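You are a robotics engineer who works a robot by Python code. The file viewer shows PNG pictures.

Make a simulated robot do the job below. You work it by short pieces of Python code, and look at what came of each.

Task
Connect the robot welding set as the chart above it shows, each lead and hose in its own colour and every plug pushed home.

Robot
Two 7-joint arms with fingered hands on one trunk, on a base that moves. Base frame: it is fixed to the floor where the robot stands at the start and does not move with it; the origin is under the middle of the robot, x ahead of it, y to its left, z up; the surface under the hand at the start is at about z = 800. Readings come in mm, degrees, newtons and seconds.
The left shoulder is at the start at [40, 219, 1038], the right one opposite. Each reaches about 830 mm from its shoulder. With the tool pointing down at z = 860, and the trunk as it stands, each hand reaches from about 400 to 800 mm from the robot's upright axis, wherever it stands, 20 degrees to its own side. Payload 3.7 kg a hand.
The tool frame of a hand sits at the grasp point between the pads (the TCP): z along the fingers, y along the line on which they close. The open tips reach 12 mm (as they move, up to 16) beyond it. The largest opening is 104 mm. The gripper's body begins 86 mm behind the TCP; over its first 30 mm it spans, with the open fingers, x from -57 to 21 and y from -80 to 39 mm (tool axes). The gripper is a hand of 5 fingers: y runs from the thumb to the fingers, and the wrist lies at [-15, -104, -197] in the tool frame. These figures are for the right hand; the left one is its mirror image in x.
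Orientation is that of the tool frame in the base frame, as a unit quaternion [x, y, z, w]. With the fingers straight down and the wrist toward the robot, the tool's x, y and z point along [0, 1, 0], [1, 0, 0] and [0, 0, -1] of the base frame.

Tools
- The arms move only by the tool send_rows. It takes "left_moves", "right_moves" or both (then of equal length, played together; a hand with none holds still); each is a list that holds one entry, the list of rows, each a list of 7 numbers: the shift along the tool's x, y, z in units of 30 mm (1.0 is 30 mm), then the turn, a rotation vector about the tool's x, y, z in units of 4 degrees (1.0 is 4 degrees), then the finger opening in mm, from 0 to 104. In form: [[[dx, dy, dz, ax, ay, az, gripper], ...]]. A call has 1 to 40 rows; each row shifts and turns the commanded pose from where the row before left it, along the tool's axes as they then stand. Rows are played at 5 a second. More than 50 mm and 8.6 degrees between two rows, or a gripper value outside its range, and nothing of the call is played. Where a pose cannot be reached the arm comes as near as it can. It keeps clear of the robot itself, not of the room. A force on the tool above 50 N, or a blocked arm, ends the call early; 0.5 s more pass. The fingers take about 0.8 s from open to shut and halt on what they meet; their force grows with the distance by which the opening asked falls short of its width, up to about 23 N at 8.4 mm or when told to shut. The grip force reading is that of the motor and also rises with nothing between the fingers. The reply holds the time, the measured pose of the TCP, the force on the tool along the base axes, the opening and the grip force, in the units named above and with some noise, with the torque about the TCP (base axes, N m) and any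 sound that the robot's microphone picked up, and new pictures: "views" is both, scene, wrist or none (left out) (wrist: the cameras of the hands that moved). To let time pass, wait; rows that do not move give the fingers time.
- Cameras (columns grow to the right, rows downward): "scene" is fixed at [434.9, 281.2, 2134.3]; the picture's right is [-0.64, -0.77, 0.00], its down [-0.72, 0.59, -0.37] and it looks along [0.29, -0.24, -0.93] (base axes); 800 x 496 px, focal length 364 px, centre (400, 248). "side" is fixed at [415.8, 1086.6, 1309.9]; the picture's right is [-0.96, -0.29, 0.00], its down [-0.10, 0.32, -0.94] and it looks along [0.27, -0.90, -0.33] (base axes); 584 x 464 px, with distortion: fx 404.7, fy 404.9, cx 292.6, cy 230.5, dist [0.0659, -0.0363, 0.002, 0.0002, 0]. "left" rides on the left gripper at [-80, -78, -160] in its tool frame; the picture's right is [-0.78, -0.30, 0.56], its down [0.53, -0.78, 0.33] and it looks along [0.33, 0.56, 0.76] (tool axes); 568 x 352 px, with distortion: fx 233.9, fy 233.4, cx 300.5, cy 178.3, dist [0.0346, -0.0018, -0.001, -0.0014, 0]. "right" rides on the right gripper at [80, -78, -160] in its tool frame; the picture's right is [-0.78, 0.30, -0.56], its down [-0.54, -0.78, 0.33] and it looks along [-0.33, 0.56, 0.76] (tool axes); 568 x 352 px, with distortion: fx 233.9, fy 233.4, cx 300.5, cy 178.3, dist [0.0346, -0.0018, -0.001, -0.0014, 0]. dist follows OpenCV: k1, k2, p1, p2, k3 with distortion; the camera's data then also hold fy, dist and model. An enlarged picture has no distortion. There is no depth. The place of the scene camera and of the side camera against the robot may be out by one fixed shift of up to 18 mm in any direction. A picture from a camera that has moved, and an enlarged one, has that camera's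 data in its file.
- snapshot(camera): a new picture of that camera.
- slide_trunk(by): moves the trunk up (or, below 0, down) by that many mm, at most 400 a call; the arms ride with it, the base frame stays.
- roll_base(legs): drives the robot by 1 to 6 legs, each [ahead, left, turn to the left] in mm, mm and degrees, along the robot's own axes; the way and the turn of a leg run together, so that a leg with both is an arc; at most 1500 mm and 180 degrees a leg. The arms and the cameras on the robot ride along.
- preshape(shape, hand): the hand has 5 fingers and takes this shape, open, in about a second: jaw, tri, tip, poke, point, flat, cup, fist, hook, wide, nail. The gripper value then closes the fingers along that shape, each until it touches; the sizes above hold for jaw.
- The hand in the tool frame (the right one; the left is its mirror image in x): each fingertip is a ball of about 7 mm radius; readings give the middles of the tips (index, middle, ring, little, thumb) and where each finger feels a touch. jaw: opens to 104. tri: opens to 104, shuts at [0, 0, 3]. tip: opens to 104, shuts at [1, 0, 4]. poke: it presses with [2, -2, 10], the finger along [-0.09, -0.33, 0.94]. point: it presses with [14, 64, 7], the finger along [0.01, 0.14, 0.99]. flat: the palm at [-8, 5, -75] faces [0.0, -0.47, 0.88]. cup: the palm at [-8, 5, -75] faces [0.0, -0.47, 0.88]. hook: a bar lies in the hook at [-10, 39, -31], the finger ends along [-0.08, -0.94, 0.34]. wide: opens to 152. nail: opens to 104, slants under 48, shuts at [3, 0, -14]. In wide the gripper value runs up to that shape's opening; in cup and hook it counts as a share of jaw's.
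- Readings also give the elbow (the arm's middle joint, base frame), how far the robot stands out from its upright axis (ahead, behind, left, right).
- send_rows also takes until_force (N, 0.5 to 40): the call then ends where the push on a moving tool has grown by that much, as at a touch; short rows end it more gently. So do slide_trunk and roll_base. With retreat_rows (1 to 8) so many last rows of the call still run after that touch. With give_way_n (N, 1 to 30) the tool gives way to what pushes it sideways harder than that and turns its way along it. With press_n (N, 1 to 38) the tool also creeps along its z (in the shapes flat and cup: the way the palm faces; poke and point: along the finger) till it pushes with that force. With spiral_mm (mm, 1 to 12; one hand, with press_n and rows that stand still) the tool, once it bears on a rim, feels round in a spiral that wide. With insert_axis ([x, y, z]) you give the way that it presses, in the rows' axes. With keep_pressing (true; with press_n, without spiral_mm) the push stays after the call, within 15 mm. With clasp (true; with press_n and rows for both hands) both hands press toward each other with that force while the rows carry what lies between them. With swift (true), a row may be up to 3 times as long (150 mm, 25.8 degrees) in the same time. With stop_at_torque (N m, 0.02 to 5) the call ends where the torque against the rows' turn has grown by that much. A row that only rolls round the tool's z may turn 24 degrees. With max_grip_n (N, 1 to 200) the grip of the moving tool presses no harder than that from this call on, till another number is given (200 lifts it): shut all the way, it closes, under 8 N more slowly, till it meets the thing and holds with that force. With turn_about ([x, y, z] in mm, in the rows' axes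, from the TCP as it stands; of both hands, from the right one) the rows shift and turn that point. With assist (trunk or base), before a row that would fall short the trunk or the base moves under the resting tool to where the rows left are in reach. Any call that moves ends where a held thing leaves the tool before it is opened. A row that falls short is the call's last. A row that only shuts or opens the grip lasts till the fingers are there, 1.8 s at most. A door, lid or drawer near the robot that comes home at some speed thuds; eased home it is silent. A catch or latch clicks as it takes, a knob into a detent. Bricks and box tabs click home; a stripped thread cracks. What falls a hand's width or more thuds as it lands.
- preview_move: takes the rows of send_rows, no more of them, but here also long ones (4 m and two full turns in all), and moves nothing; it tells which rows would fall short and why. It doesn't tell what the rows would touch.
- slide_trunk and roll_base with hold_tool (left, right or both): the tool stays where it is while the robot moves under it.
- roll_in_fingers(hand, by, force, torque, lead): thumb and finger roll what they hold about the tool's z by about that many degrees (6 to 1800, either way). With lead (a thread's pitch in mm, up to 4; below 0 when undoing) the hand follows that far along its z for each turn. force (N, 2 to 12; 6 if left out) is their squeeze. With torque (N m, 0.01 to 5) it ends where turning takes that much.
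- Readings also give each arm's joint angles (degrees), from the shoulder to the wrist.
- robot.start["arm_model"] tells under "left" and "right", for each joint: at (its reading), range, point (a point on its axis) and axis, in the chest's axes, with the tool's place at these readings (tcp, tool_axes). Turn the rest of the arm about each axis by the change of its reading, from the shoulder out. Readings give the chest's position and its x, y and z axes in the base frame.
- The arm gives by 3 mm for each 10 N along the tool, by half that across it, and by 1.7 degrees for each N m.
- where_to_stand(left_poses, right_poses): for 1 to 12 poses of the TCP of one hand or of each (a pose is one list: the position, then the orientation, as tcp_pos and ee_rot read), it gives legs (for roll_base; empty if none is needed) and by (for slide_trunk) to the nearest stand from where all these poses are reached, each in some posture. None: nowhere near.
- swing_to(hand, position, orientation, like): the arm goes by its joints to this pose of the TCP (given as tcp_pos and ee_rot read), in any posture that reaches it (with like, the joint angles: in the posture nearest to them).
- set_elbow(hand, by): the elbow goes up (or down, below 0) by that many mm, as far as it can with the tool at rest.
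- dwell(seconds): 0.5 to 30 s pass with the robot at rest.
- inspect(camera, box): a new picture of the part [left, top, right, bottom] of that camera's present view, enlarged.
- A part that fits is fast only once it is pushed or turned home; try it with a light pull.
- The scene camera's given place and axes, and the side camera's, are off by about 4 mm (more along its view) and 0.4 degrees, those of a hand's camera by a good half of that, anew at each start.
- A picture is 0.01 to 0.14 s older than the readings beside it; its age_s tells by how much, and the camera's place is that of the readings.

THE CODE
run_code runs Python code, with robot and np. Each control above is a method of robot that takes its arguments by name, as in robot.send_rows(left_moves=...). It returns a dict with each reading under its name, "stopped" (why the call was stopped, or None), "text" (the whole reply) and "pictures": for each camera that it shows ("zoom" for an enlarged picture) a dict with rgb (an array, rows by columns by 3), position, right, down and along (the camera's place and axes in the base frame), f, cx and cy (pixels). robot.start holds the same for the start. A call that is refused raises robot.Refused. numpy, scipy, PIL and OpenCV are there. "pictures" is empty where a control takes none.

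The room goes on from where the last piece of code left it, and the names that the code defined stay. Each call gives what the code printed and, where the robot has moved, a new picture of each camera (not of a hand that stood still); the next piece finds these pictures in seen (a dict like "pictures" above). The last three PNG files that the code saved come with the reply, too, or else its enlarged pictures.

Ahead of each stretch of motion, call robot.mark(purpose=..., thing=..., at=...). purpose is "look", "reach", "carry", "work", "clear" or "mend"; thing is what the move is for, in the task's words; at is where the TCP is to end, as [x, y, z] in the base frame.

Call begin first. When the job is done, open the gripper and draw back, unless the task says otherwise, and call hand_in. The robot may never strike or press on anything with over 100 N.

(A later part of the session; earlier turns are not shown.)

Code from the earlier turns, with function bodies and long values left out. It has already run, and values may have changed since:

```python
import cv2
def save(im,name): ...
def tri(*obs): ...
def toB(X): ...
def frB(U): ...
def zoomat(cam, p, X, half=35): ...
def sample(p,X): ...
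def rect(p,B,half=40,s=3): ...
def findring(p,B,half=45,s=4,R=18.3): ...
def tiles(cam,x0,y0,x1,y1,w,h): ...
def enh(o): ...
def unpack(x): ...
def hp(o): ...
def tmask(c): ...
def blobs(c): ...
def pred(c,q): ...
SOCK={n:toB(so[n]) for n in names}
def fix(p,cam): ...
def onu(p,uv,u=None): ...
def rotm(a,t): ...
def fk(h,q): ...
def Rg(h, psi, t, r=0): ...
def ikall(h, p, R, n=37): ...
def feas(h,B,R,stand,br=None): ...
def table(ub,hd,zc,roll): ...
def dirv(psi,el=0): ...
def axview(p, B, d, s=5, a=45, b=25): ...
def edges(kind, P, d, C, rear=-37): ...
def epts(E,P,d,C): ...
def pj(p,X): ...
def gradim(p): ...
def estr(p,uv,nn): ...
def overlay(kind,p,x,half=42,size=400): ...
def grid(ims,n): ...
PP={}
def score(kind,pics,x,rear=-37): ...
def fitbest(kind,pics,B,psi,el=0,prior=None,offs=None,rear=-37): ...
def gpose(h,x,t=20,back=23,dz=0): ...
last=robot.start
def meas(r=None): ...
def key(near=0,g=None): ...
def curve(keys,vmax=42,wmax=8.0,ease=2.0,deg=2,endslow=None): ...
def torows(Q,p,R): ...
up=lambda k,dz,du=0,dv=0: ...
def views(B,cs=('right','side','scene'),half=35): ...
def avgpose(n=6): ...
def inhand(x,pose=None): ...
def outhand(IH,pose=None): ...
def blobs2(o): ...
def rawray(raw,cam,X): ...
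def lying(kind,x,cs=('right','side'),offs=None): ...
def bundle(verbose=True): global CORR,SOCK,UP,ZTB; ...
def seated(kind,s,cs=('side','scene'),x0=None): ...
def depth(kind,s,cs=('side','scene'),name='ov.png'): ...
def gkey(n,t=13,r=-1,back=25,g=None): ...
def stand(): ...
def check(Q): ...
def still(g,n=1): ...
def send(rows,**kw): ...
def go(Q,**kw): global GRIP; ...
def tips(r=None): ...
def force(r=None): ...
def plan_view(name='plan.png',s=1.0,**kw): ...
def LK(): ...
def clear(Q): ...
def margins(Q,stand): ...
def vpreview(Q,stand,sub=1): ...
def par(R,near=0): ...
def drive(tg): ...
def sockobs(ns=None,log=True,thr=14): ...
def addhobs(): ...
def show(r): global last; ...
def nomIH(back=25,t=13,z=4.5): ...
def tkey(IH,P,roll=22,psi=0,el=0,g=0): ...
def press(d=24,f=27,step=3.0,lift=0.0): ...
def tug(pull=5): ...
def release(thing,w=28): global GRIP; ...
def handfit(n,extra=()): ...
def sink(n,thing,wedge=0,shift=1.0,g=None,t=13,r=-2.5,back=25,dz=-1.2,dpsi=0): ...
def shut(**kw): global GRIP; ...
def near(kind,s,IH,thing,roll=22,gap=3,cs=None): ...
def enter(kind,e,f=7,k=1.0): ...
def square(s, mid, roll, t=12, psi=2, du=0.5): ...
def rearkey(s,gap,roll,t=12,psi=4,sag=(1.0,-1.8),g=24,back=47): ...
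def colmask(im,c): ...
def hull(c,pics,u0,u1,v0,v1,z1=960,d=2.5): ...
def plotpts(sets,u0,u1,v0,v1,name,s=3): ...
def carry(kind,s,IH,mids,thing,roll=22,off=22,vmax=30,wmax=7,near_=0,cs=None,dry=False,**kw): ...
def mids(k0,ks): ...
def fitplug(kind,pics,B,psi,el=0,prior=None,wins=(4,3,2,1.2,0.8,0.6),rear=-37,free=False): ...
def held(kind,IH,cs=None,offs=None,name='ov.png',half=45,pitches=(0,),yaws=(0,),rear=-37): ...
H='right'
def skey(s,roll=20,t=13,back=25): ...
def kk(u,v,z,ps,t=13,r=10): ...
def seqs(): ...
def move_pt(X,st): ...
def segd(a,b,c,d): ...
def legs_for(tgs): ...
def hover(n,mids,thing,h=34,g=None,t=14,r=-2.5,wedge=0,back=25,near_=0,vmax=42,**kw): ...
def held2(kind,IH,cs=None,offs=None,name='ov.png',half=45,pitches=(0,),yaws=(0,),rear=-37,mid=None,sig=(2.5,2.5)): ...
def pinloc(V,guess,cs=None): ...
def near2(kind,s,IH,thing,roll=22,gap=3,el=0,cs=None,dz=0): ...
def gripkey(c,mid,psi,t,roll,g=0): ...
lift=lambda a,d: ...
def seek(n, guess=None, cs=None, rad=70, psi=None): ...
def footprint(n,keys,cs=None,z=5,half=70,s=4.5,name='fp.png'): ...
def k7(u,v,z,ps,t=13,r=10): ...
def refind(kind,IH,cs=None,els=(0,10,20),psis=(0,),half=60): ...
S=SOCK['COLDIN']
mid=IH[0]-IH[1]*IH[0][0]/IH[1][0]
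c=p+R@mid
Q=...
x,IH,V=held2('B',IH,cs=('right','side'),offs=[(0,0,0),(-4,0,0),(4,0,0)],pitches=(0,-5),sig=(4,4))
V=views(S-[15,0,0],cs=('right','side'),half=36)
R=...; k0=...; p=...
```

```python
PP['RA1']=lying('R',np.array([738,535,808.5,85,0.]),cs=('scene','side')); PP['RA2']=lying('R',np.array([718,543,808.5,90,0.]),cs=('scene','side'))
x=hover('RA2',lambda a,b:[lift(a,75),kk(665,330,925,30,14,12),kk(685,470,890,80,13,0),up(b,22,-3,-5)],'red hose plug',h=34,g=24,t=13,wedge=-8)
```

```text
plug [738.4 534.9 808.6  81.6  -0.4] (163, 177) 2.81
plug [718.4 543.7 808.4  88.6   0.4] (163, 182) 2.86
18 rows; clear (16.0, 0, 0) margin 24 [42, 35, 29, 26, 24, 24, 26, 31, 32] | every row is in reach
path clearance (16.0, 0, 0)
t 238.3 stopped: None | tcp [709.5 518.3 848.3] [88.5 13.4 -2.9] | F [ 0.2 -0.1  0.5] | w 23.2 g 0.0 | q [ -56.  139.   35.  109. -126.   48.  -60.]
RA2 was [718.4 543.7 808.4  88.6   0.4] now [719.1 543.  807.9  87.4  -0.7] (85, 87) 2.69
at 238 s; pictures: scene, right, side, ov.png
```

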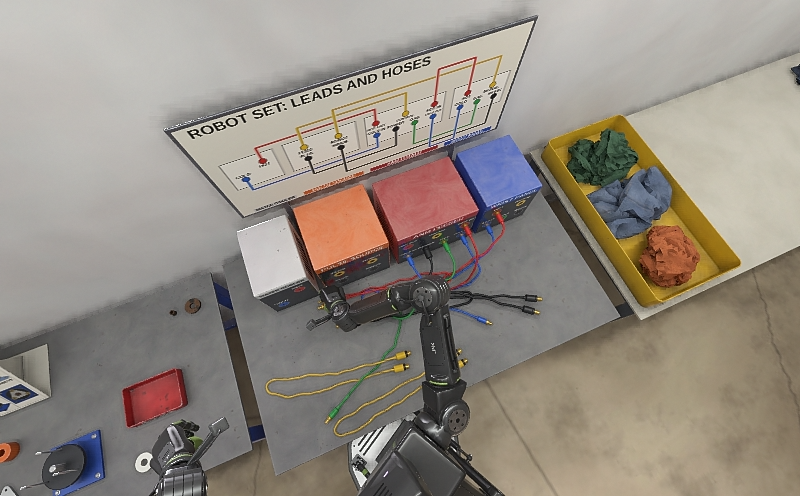

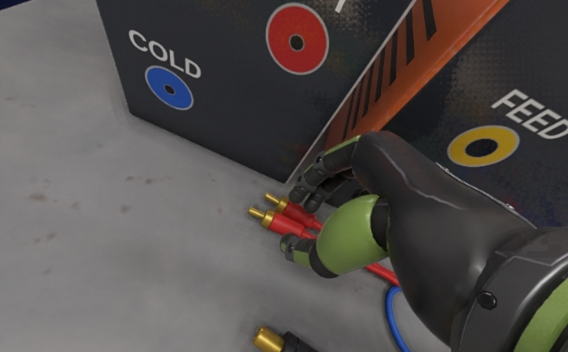

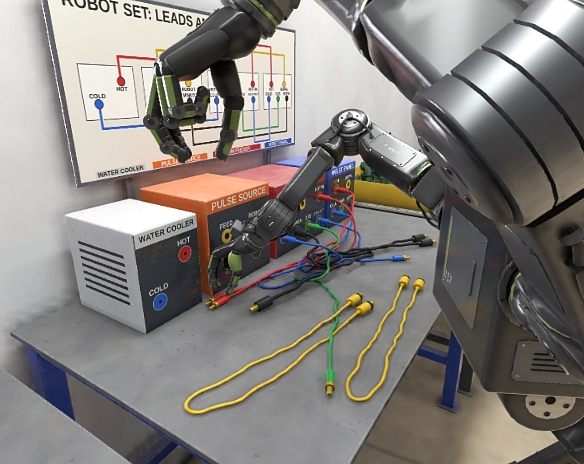

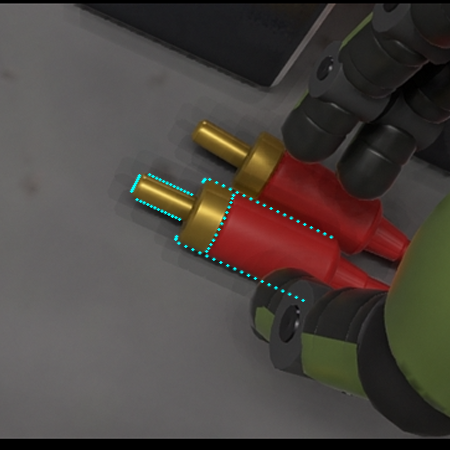

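```python
n='RA2'; kf=gkey(n,g=24,t=13,r=-2.5,back=25.5); yv=Rg(H,kf[3],0)[:,1]; Y=lambda k,dy,dz:k+np.r_[yv*dy+[0,0,dz],0,0,0,0]
robot.mark(purpose='reach',thing='red hose plug',at=frB(Y(kf,-15,0)[:3]).tolist())
Q=[Y(kf,-9,28),Y(kf,-9,20),Y(kf,-9.5,14.5),Y(kf,-11.5,10),Y(kf,-14,5.5),Y(kf,-15.5,2),Y(kf,-16,0.3)]
r=go(Q); tips(); PP[n][:3]-=yv*13
x=seek(n,rad=40); print(inhand(x))
```

```text
t 240.2 stopped: None | tcp [701.1 520.7 817.6] [87.3 13.  -3.1] | F [-3.1 -1.2  7.7] | w 23.7 g 0.0 | q [ -61.  141.   35.  109. -132.   50.  -53.]
   > right_touch: [-, [-10.0, 34.5, 0.0], -, -, -]
tips z [817.6 814.  813.7] tool [[9.1, 19.1, 3.2], [-9.0, 17.3, 2.6], [-0.3, -20.0, 2.8]]
RA2 (array([707. , 542.8, 807.7,  91.5,  -1.8]), (90, 93), 2.95)
(array([19.5,  4.3, 14.9]), array([ 1. , -0.1,  0.3]))
at 241 s; pictures: scene, right, side, ov.png
```

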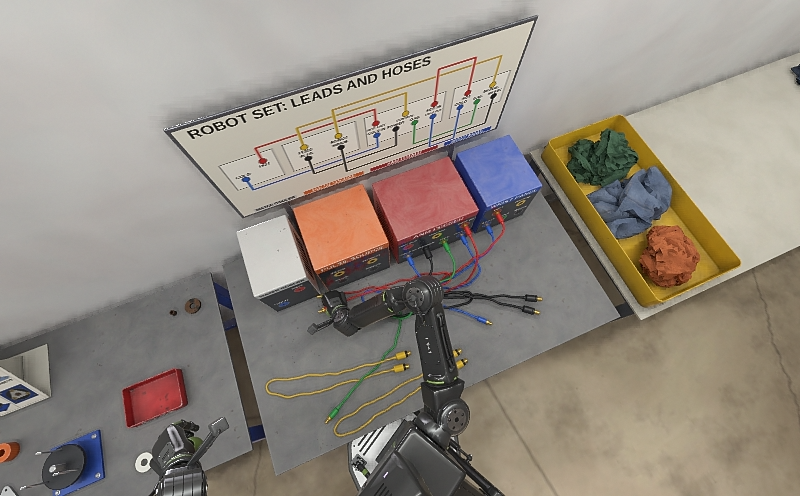

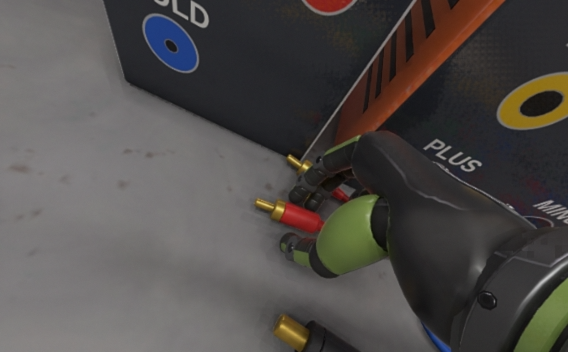

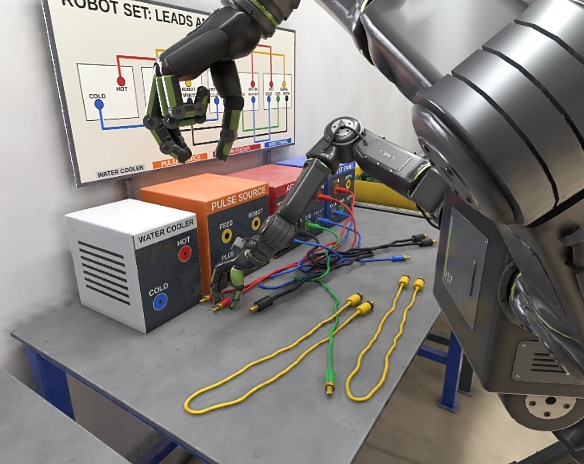

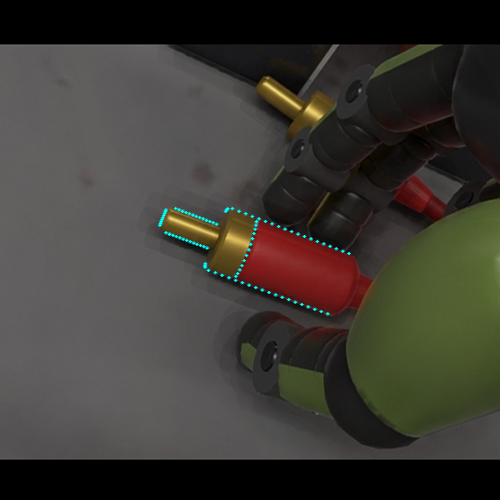

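```python
k0=key(88,g=24); r=go([up(k0,0.5,-4,-1.5),up(k0,0,-8,-3),up(k0,-1,-9,-3)]); tips(); PP[n][:3]-=yv*8
x=seek(n,rad=30); print(inhand(x))
PP['RA1']=lying('R',np.array([750,535,808.5,81,0.]),cs=('side','scene'))
```

```text
t 241.7 stopped: None | tcp [694.6 518.3 813.6] [87.5 13.  -2.7] | F [ 1.2 -0.8  4.7] | w 24.6 g 0.0 | q [ -61.  140.   35.  111. -133.   51.  -52.]
   > right_touch: [-, [-12.0, 18.7, 10.2], -, -, [-5.9, -20.8, 11.6]]
tips z [813.4 809.4 809.9] tool [[9.1, 19.1, 3.2], [-8.3, 20.8, 3.4], [-0.3, -20.0, 2.8]]
RA2 (array([697.4, 543.2, 807.6,  92.3,  -1.5]), (91, 93), 2.97)
(array([23. ,  1.4, 11.6]), array([ 1. , -0.1,  0.2]))
plug [755.9 533.  810.   81.1   2.9] (133, 144) 2.36
at 242 s; pictures: scene, right, side, ov.png
```

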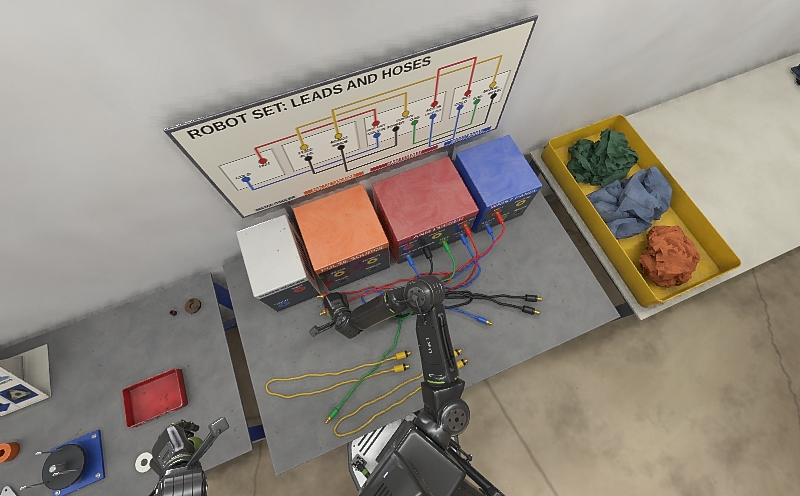

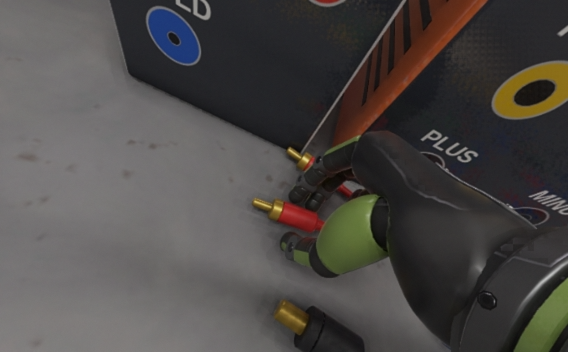

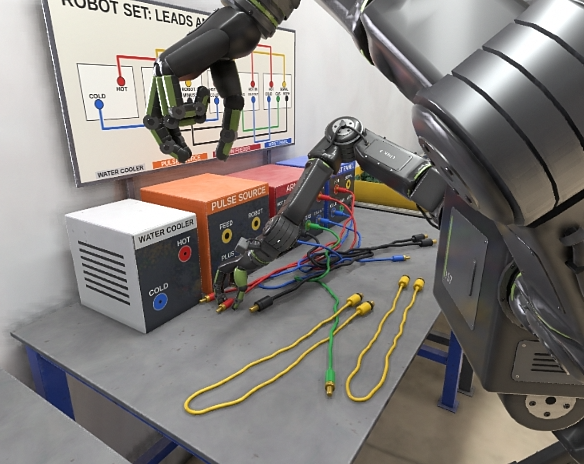

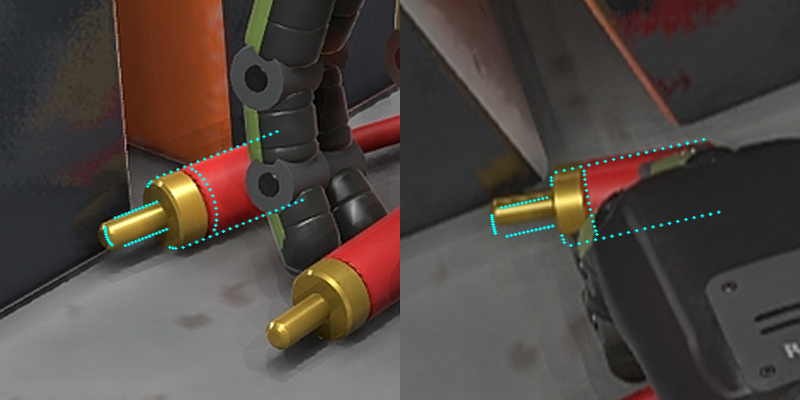

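```python
k0=key(88,g=24); k1=up(k0,-1.8); k1[3]+=2; k2=k1.copy(); k2[6]=0
r=go([k1,k2,k2,k2]); tips()
I0=inhand(PP['RA2']); x,IH,V=held('R',(I0[0]*[1,0.3,1],I0[1]*[1,0,1]),cs=('right','side'),offs=[(0,0,0),(0,2,0),(0,-2,0)],yaws=(0,-5,5))
```

```text
t 243.3 stopped: None | tcp [694.3 518.3 813.1] [89.3 13.2 -2.8] | F [0.7 1.5 6.6] | w 13.0 g 23.1 | q [ -60.  140.   34.  111. -134.   49.  -53.]
   > right_mean force: [-0.26, 0.49, 7.26]
   > right_touch: [[7.7, 7.4, 5.0], [-10.4, 9.5, 5.6], -, -, [-0.3, -10.1, 4.3]]
tips z [812.2 808.3 809.8] tool [[7.0, 11.4, 3.1], [-8.8, 12.8, 3.5], [0.5, -13.5, 2.8]]
held [693.5 542.1 807.3  94.9   0.1] (169, 177) 2.75 hand off [-0.2  0.3 -0.1] in hand [21.9 -1.3 11.1] pitch 12.8 yaw -5.6 mid [0.  0.9 6.1]
at 243 s; pictures: scene, right, side, ov.png
```

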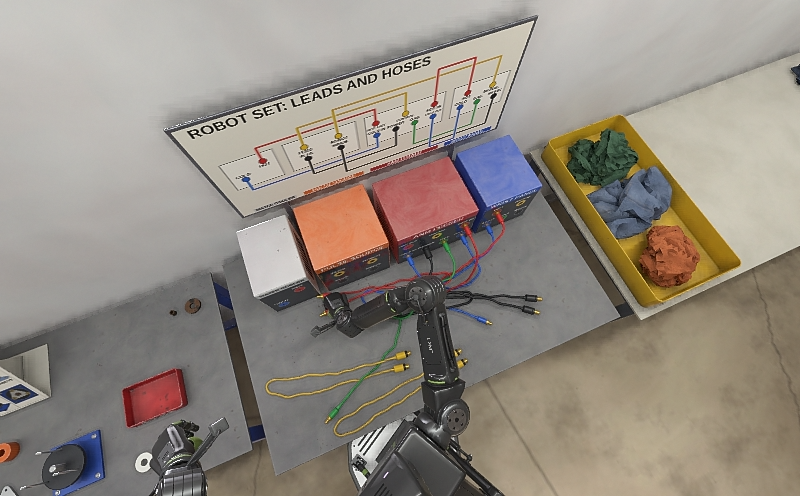

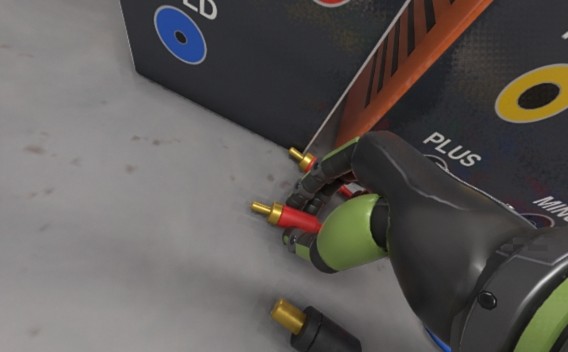

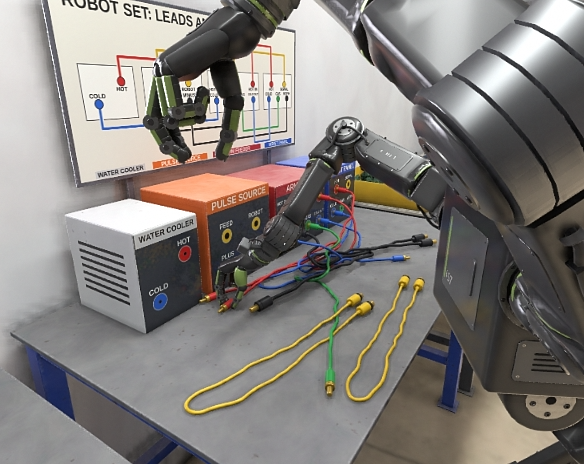

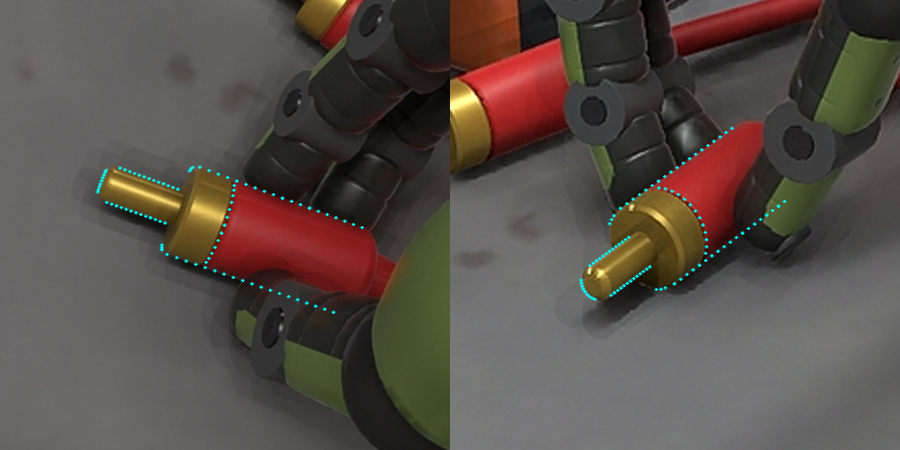

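```python
IHg=(np.array([22.3,-0.5,9.8]),np.array([np.cos(0.22),-0.06,np.sin(0.22)]))
x,IH,V=carry('R','HOTOUT',IHg,lambda a,b:[up(a,70,-10,-15),k7(655,400,935,65,12,6),k7(660,240,950,20,12,14),up(b,3,-15,3)],'red hose plug to HOT OUT',roll=18,off=20,near_=89,vmax=26,cs=('right','side'))
```

```text
22 rows; clear (-5.3, 21, 7) margin 21 [26, 28, 24, 22, 21, 21, 23, 26, 26, 26, 27] | every row is in reach
path clearance (31.2, 0, 7) home clearance (4.7, 0, 7)
t 248.6 stopped: None | tcp [705.4 181.7 950.6] [-3.6 11.1 17.8] | F [ 0.1 -0.3  0.3] | w 10.5 g 16.3 | q [ -8. 106.  11. 100. -94.  97. -41.]
   > right_touch: [[8.6, 6.5, 6.3], [-7.0, 7.3, 2.2], -, -, [-0.1, -9.5, 4.1]]
tips z [945.  943.5 952.3] tool [[8.1, 10.9, 4.0], [-8.2, 12.7, 1.8], [1.4, -13.7, 2.9]]
aim [704.9 181.7 949.3  -3.6  11.5  18.    0. ]
held [730.7 182.5 941.2  -1.6  -8.6] (159, 161) 2.73 hand off [-0.3 -0.3  0.4] in hand [22.9  0.6 14.4] pitch 19.9 yaw 0.7 mid [0.  0.3 6.1]
at 249 s; pictures: scene, right, side, ov.png
```

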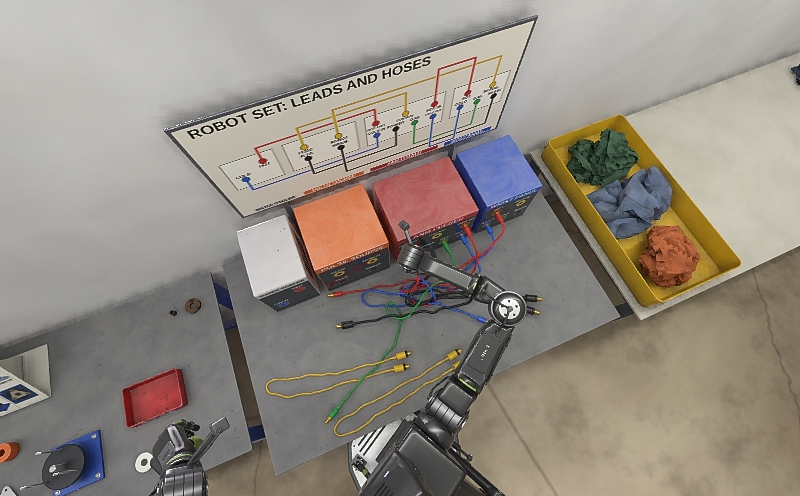

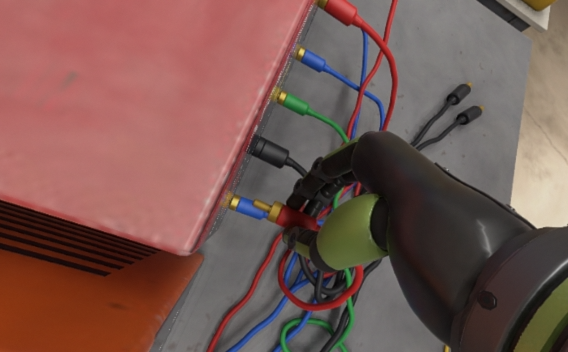

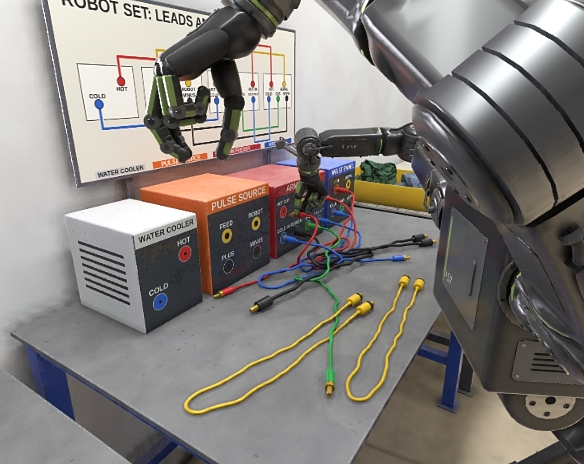

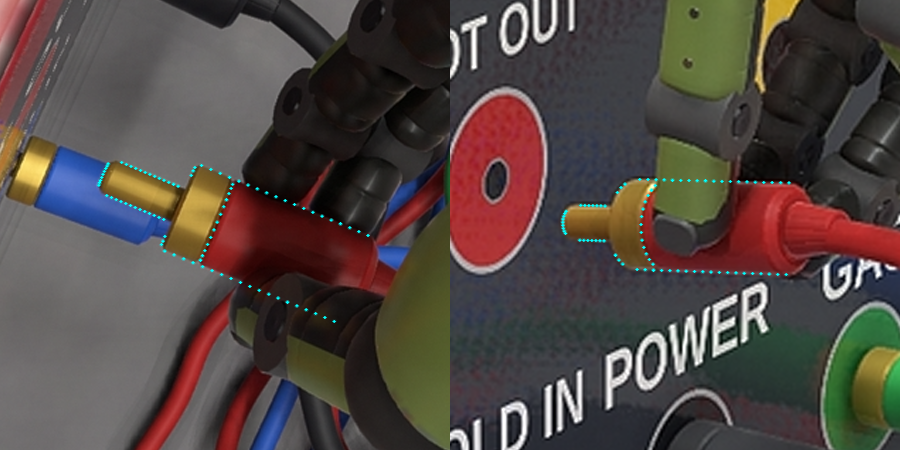

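```python
x,IH,e=near('R','HOTOUT',IH,'red hose plug into HOT OUT',roll=18,gap=3,cs=('right','side'))
if abs(e[1])<3 and abs(e[2])<3 and abs(x[4])<6 and abs(x[3])<6 and e[0]<-0.5:
    r=enter('R',e); S=SOCK['HOTOUT']; x,IH,V=held2('R',IH,cs=('right','side'),offs=[(0,0,0)]); print('tip - socket',x[:3]+16*dirv(x[3],x[4])-S)
```

```text
aim [719.3 180.8 950.1   0.8  20.2  18.    0. ] clearance in (24.0, 0, 7) home (10.0, 0, 7)
t 250.9 stopped: None | tcp [719.  180.8 949.5] [ 0.4 20.  18. ] | F [0.4 0.2 0.8] | w 11.0 g 23.3 | q [  -0.  101.    7.  104. -104.   96.  -39.]
   > right_touch: [[6.1, 6.6, 5.6], [-8.4, 8.5, 2.1], -, -, [0.6, -8.0, 4.2]]
tips z [944.9 940.  951.5] tool [[7.3, 10.8, 4.1], [-10.1, 12.4, 2.7], [0.5, -13.5, 2.6]]
held [744.8 182.2 943.6  -2.   -2.6] (112, 143) 2.33 hand off [-0.4 -0.2 -0.3] in hand [22.3  0.6 14.5] pitch 21.7 yaw 3.0 mid [ 0.  -0.7  5.6]
tip - socket [-4.  -0.6 -1.7]
t 253.3 stopped: stopped in row 1 (right hand): the held thing left the tool; the commanded pose is now the measured one | tcp [719.8 179.9 949.7] [ 0.4 20.  18. ] | F [-0.2 -1.1  0.6] | w 0.0 g 22.6 | q [   0.  101.    7.  104. -104.   96.  -39.]
tips z [947.3 941.9 948.7] tool [[8.7, 3.8, 4.5], [-8.9, 5.0, 3.8], [0.3, -4.7, 2.8]]
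went [ 0.8 -0.9  0.2]
held [746.3 181.5 944.6  -8.   -7.4] (99, 112) 1.54 hand off [ 0.2  0.2 -0.2] in hand [23.1  0.2 14.1] pitch 24.5 yaw 10.2 mid [ 0.  -4.3  3.5]
tip - socket [-2.8 -3.  -2. ]
at 253 s; pictures: scene, right, side, ov.png
```

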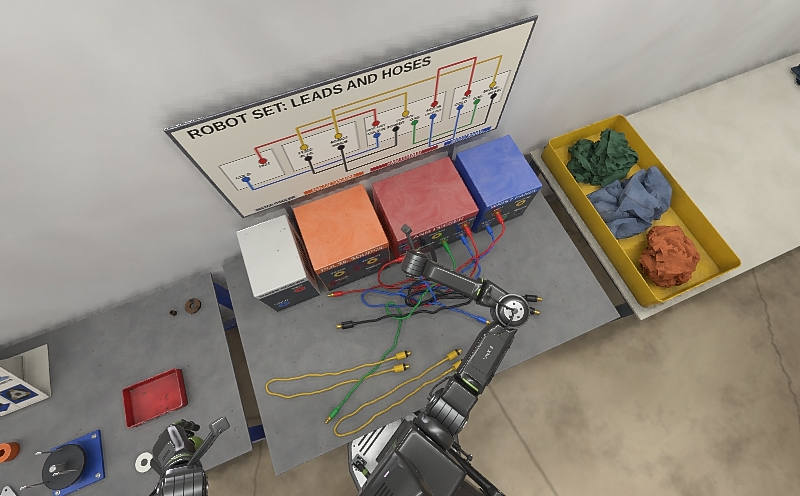

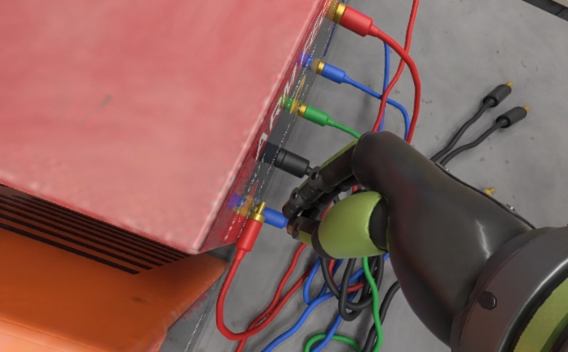

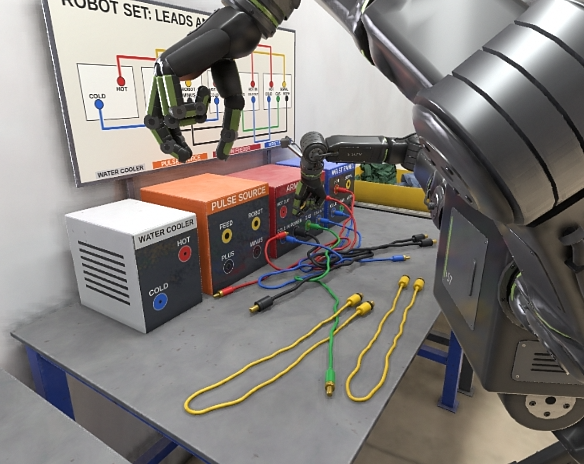

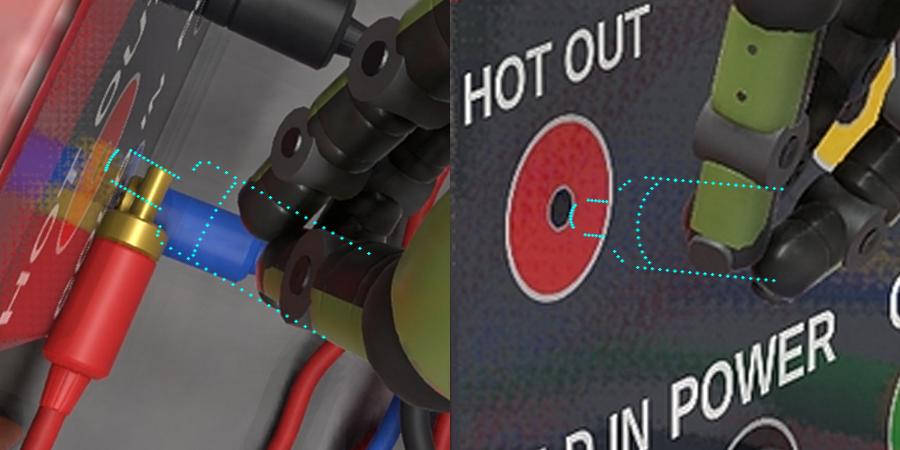

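```python
V=views(np.array([735,235,865.]),cs=('right','side','scene'),half=110)
save(np.hstack([cv2.resize(V[c]['rgb'],(int(620*V[c]['rgb'].shape[1]/V[c]['rgb'].shape[0]),620)) for c in ('side','scene')]),'a.png')
V=views(np.array([745,200,872.]),cs=('right','side','scene'),half=50); best=None
for P in ([748,190,872],[742,195,872],[750,198,868]):
  for el in (0,15):
    x,q,s_=fitbest('R',list(V.values()),np.array(P,float),-95,el,offs=[(0,0,0),(0,0,5)])
    if best is None or s_>best[2]: best=(x,q,s_)
print(best); save(grid([overlay('R',V[c],best[0],half=60,size=450) for c in V],3),'ov.png')
T=plan_view('plan.png',s=1.8,u0=280,v0=-105,v1=660)
```

```text
(array([749.3, 189.4, 878.5, -90.8,  -5.7]), (145, 163), 1.74)
at 253 s; pictures: a.png, ov.png, plan.png
```

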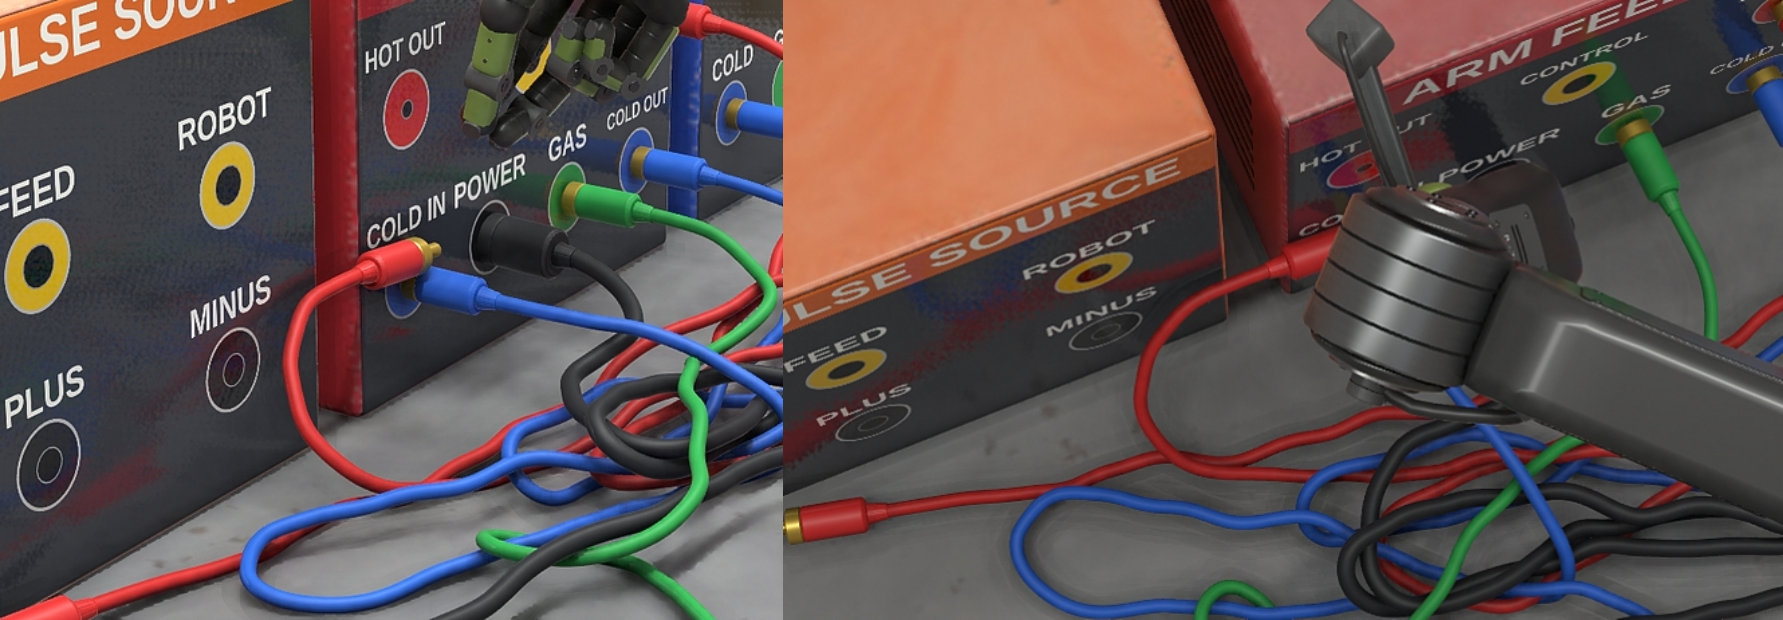

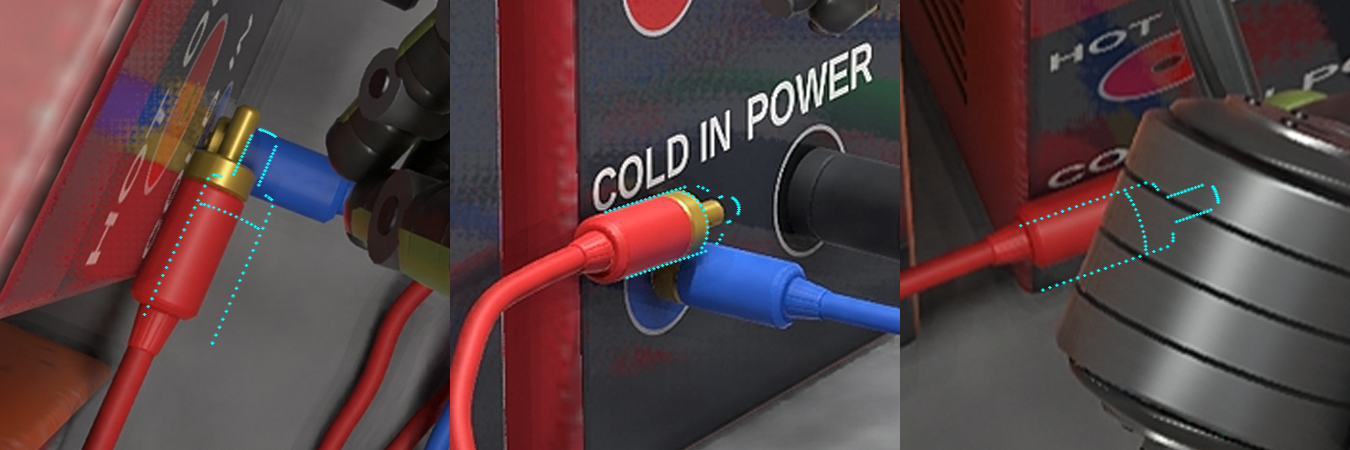

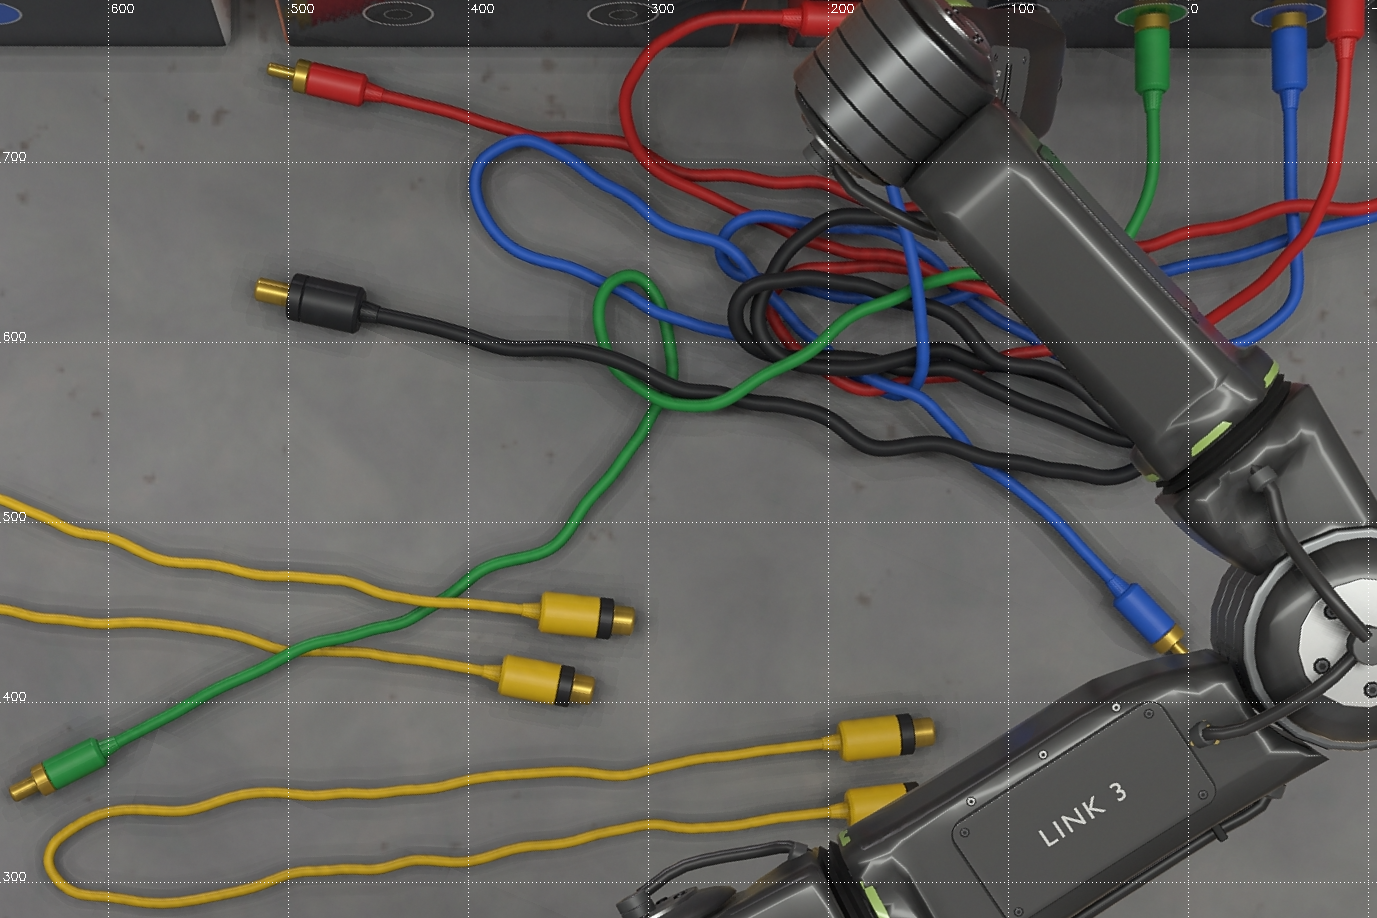

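```python
V=views(np.array([735,275,845.]),cs=('right','side','scene'),half=75)
def redmask(p):
    hsv=cv2.cvtColor(p['rgb'],cv2.COLOR_RGB2HSV); return (((hsv[...,0]<5)|(hsv[...,0]>172))&(hsv[...,1]>110)&(hsv[...,2]>125)).astype(np.uint8)
Cs=toB(V['scene']['position']); app=[(781,240),(781,262),(777,282),(768,297),(755,308),(742,312),(730,313),(718,311),(706,306),(696,298)]
D={c:cv2.distanceTransform(redmask(p),cv2.DIST_L2,3) for c,p in V.items()}; arc=[]
for a in app:
    zs=np.arange(802,890,0.5); X=np.array([Cs+(np.array([*a,807.5])-Cs)*(Cs[2]-z)/(Cs[2]-807.5) for z in zs]); sc=0
    for c in ('side','right'):
        uv=pj(V[c],frB(X)).round().astype(int); h_,w_=D[c].shape; ok=(uv[:,0]>=0)&(uv[:,0]<w_)&(uv[:,1]>=0)&(uv[:,1]<h_)
        sc=sc+np.where(ok,np.minimum(D[c][uv[:,1].clip(0,h_-1),uv[:,0].clip(0,w_-1)]/(V[c]['f']/np.linalg.norm(frB(X[0])-V[c]['position'])),3.5),0)
    i=sc.argmax(); arc.append(X[i]); print(a,X[i],sc[i].round(1))
arc=np.array(arc); ims=[]
for c,p in V.items():
    im=p['rgb'].copy()
    for uv in pj(p,frB(arc)): cv2.circle(im,(int(uv[0]),int(uv[1])),3,(0,255,255),-1)
    ims.append(cv2.resize(im,(int(450*im.shape[1]/im.shape[0]),450)))
save(np.hstack(ims),'ov.png')
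```

```text
(781, 240) [756.3 248.7 881.5] 5.5
(781, 262) [756.5 269.4 881. ] 3.4
(777, 282) [759.8 286.5 859.5] 1.0
(768, 297) [749.  301.3 866. ] 0.5
(755, 308) [737.7 311.6 862.5] 3.3
(742, 312) [732.  314.1 840.5] 4.8
(730, 313) [721.9 314.7 835. ] 5.8
(718, 311) [712.6 312.2 826.5] 5.4
(706, 306) [702.8 306.8 819. ] 3.9
(696, 298) [694.9 298.3 811.5] 2.3
at 253 s; pictures: none, as the robot has not moved
```

```python
print([i.shape for i in ims]); save(np.hstack([cv2.resize(i,(460,int(460*i.shape[0]/i.shape[1])))[:280] for i in ims]),'arc.png')
```

```text
[(450, 728, 3), (450, 568, 3), (450, 725, 3)]
at 253 s; pictures: arc.png
```

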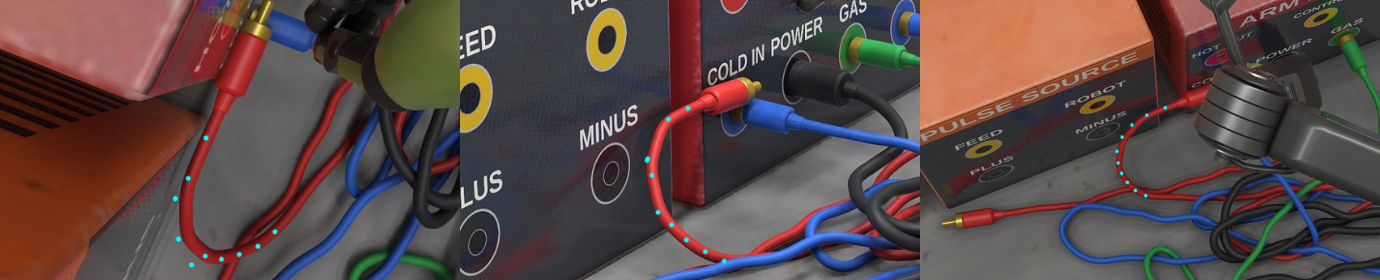

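```python
GRIP=0; A=np.array([731,314.3,840.3]); kh=gripkey(A,np.array([0,0,2.0]),-4,32,0,22); k0=key(0,g=0); k0[6]=22
Q=curve([k0,kk(690,230,945,-2,24,12)*[1,1,1,1,1,1,0]+[0,0,0,0,0,0,22],lift(kh,75),lift(kh,30),kh],vmax=24,ease=2); print(kh,check(Q))
robot.mark(purpose='mend',thing='red hose',at=frB(kh[:3]).tolist()); r=go(Q); tips()
V=views(A,cs=('right','side'),half=45); p,R=meas(); ims=[]
for c,pc_ in V.items():
    im=pc_['rgb'].copy()
    for uv in pj(pc_,frB(np.array([p+R@[a,0,3] for a in (-9,0,8)]))): cv2.circle(im,(int(uv[0]),int(uv[1])),3,(0,255,255),-1)
    ims.append(cv2.resize(im,(int(450*im.shape[1]/im.shape[0]),450)))
save(np.hstack(ims),'ov.png')
```

```text
11 rows; clear (26.0, 10, 0) margin 12 [32, 28, 20, 17, 12, 15] | every row is in reach
[729.9 314.4 842.   -4.   32.    0.   22. ] True
t 256.5 stopped: None | tcp [730.1 316.  840.7] [-3.9 32.1 -0. ] | F [-0.3  0.2 -0.1] | w 20.2 g 0.0 | q [ -56.  140.   26.  106. -104.   83.   12.]
tips z [842.6 832.8 837.8] tool [[9.2, 17.5, 3.6], [-9.3, 17.8, 3.5], [0.2, -19.1, 3.5]]
at 257 s; pictures: scene, right, side, ov.png
```

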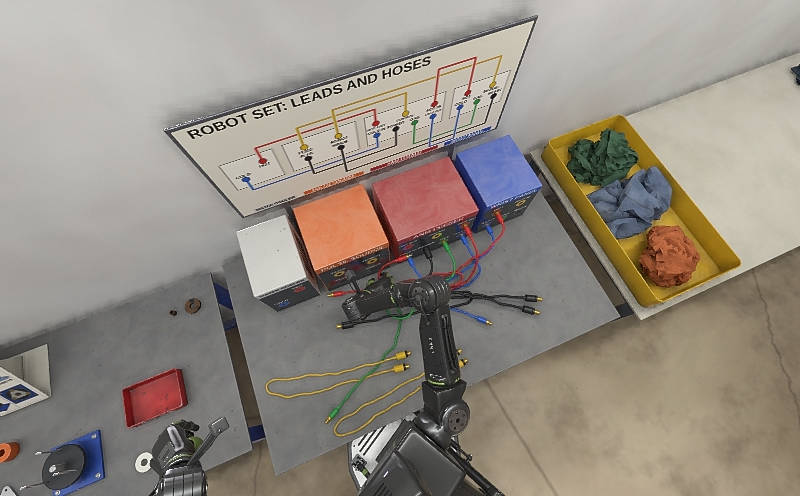

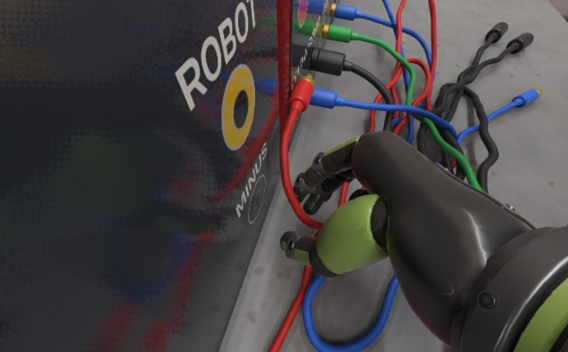

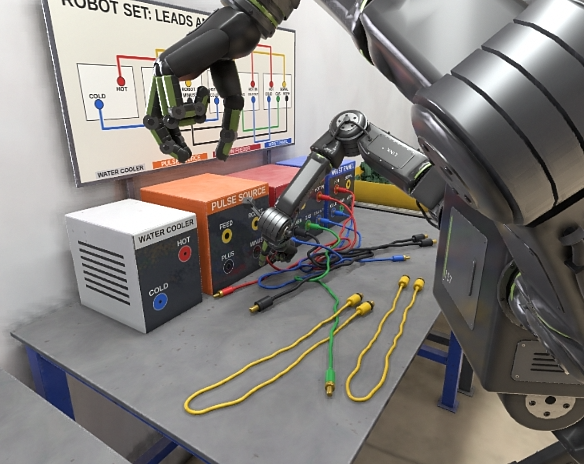

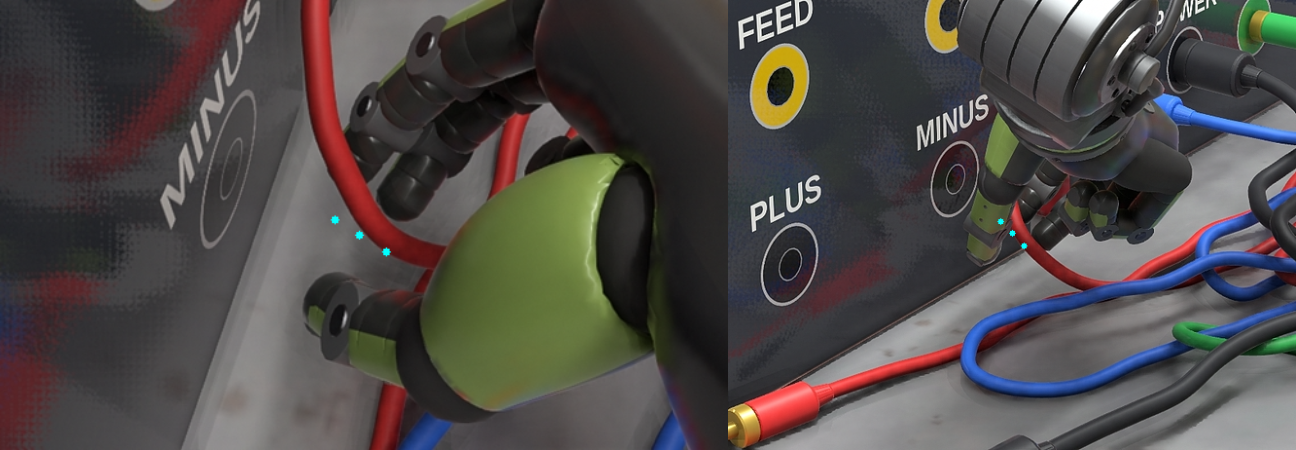

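```python
k0=key(0,g=22); k1=up(k0,0.7,-0.5,-2); k1[6]=0; r=go([k1,k1,k1]); tips()
if last['right_gripper_width']>0.5 or 'right_touch' in last:
    k0=key(0,g=0); kt=k7(655,372,872,62,20,0); Q=curve([k0,k7(700,322,868,5,30,0),k7(665,350,880,40,24,0),kt],vmax=20,wmax=7)
    if check(Q):
        robot.mark(purpose='mend',thing='red hose',at=frB(kt[:3]).tolist()); r=go(Q); tips()
        V=views(meas()[0]+[10,50,-15],cs=('side','scene'),half=110); save(np.hstack([cv2.resize(V[c]['rgb'],(int(480*V[c]['rgb'].shape[1]/V[c]['rgb'].shape[0]),480)) for c in V]),'a.png')
```

```text
t 257.6 stopped: None | tcp [731.4 314.5 840.8] [-3.9 32.1  0.1] | F [-0.1 -0.8 -0.6] | w 0.0 g 7.8 | q [ -56.  139.   26.  106. -104.   83.   12.]
   > right_mean force: [-0.06, -0.29, 0.02]
tips z [842.1 832.7 837.2] tool [[10.5, 3.8, 5.0], [-8.1, 6.2, 4.5], [0.7, -14.4, 4.7]]
at 258 s; pictures: scene, right, side
```

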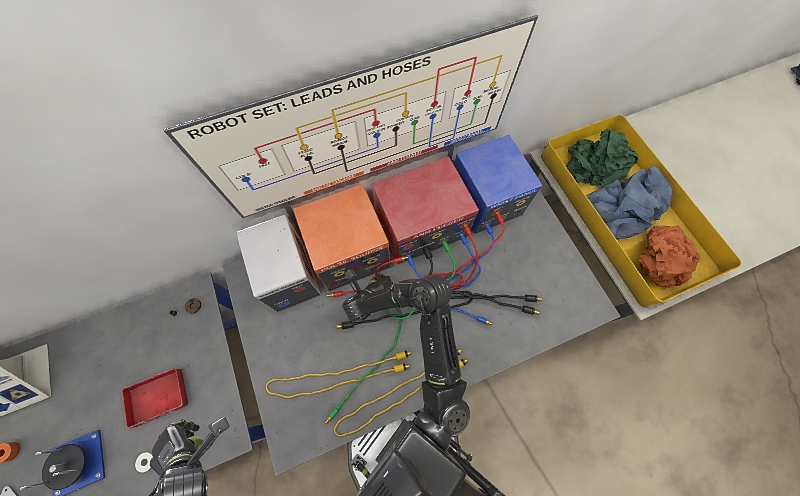

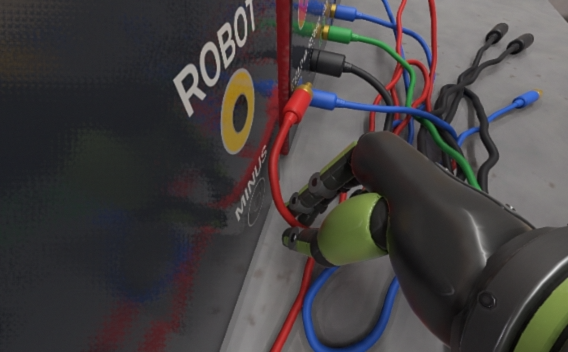

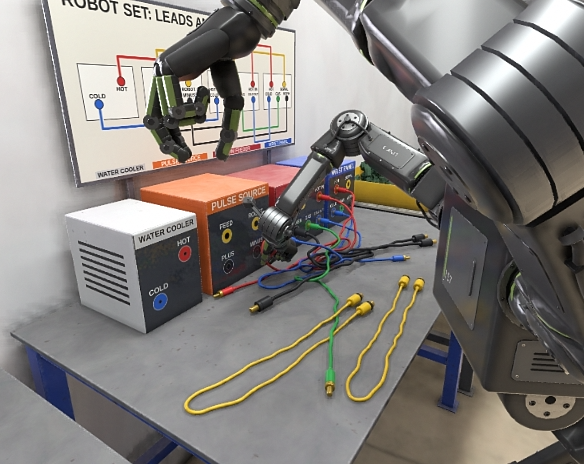

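```python
k0=key(0,g=0); kt=k7(655,372,872,62,20,0); Q=curve([k0,k7(700,322,868,5,30,0),k7(665,350,880,40,24,0),kt],vmax=20,wmax=7)
if check(Q):
    robot.mark(purpose='mend',thing='red hose',at=frB(kt[:3]).tolist()); r=go(Q); tips()
    V=views(meas()[0]+[10,50,-15],cs=('side','scene'),half=110); save(np.hstack([cv2.resize(V[c]['rgb'],(int(480*V[c]['rgb'].shape[1]/V[c]['rgb'].shape[0]),480)) for c in V]),'a.png')
```

```text
12 rows; clear (29.4, 0, 0) margin 11 [15, 13, 19, 14, 12, 11] | every row is in reach
t 260.9 stopped: None | tcp [653.2 371.3 874.2] [61.8 19.8 -0.1] | F [ 0.3 -0.1 -0.8] | w 0.0 g 23.1 | q [ -27.  123.    9.  133. -129.   61.  -38.]
tips z [873.2 866.5 870.7] tool [[8.1, 0.7, 4.0], [-8.7, 4.9, 5.1], [-0.3, -11.4, 3.6]]
at 261 s; pictures: scene, right, side, a.png
```

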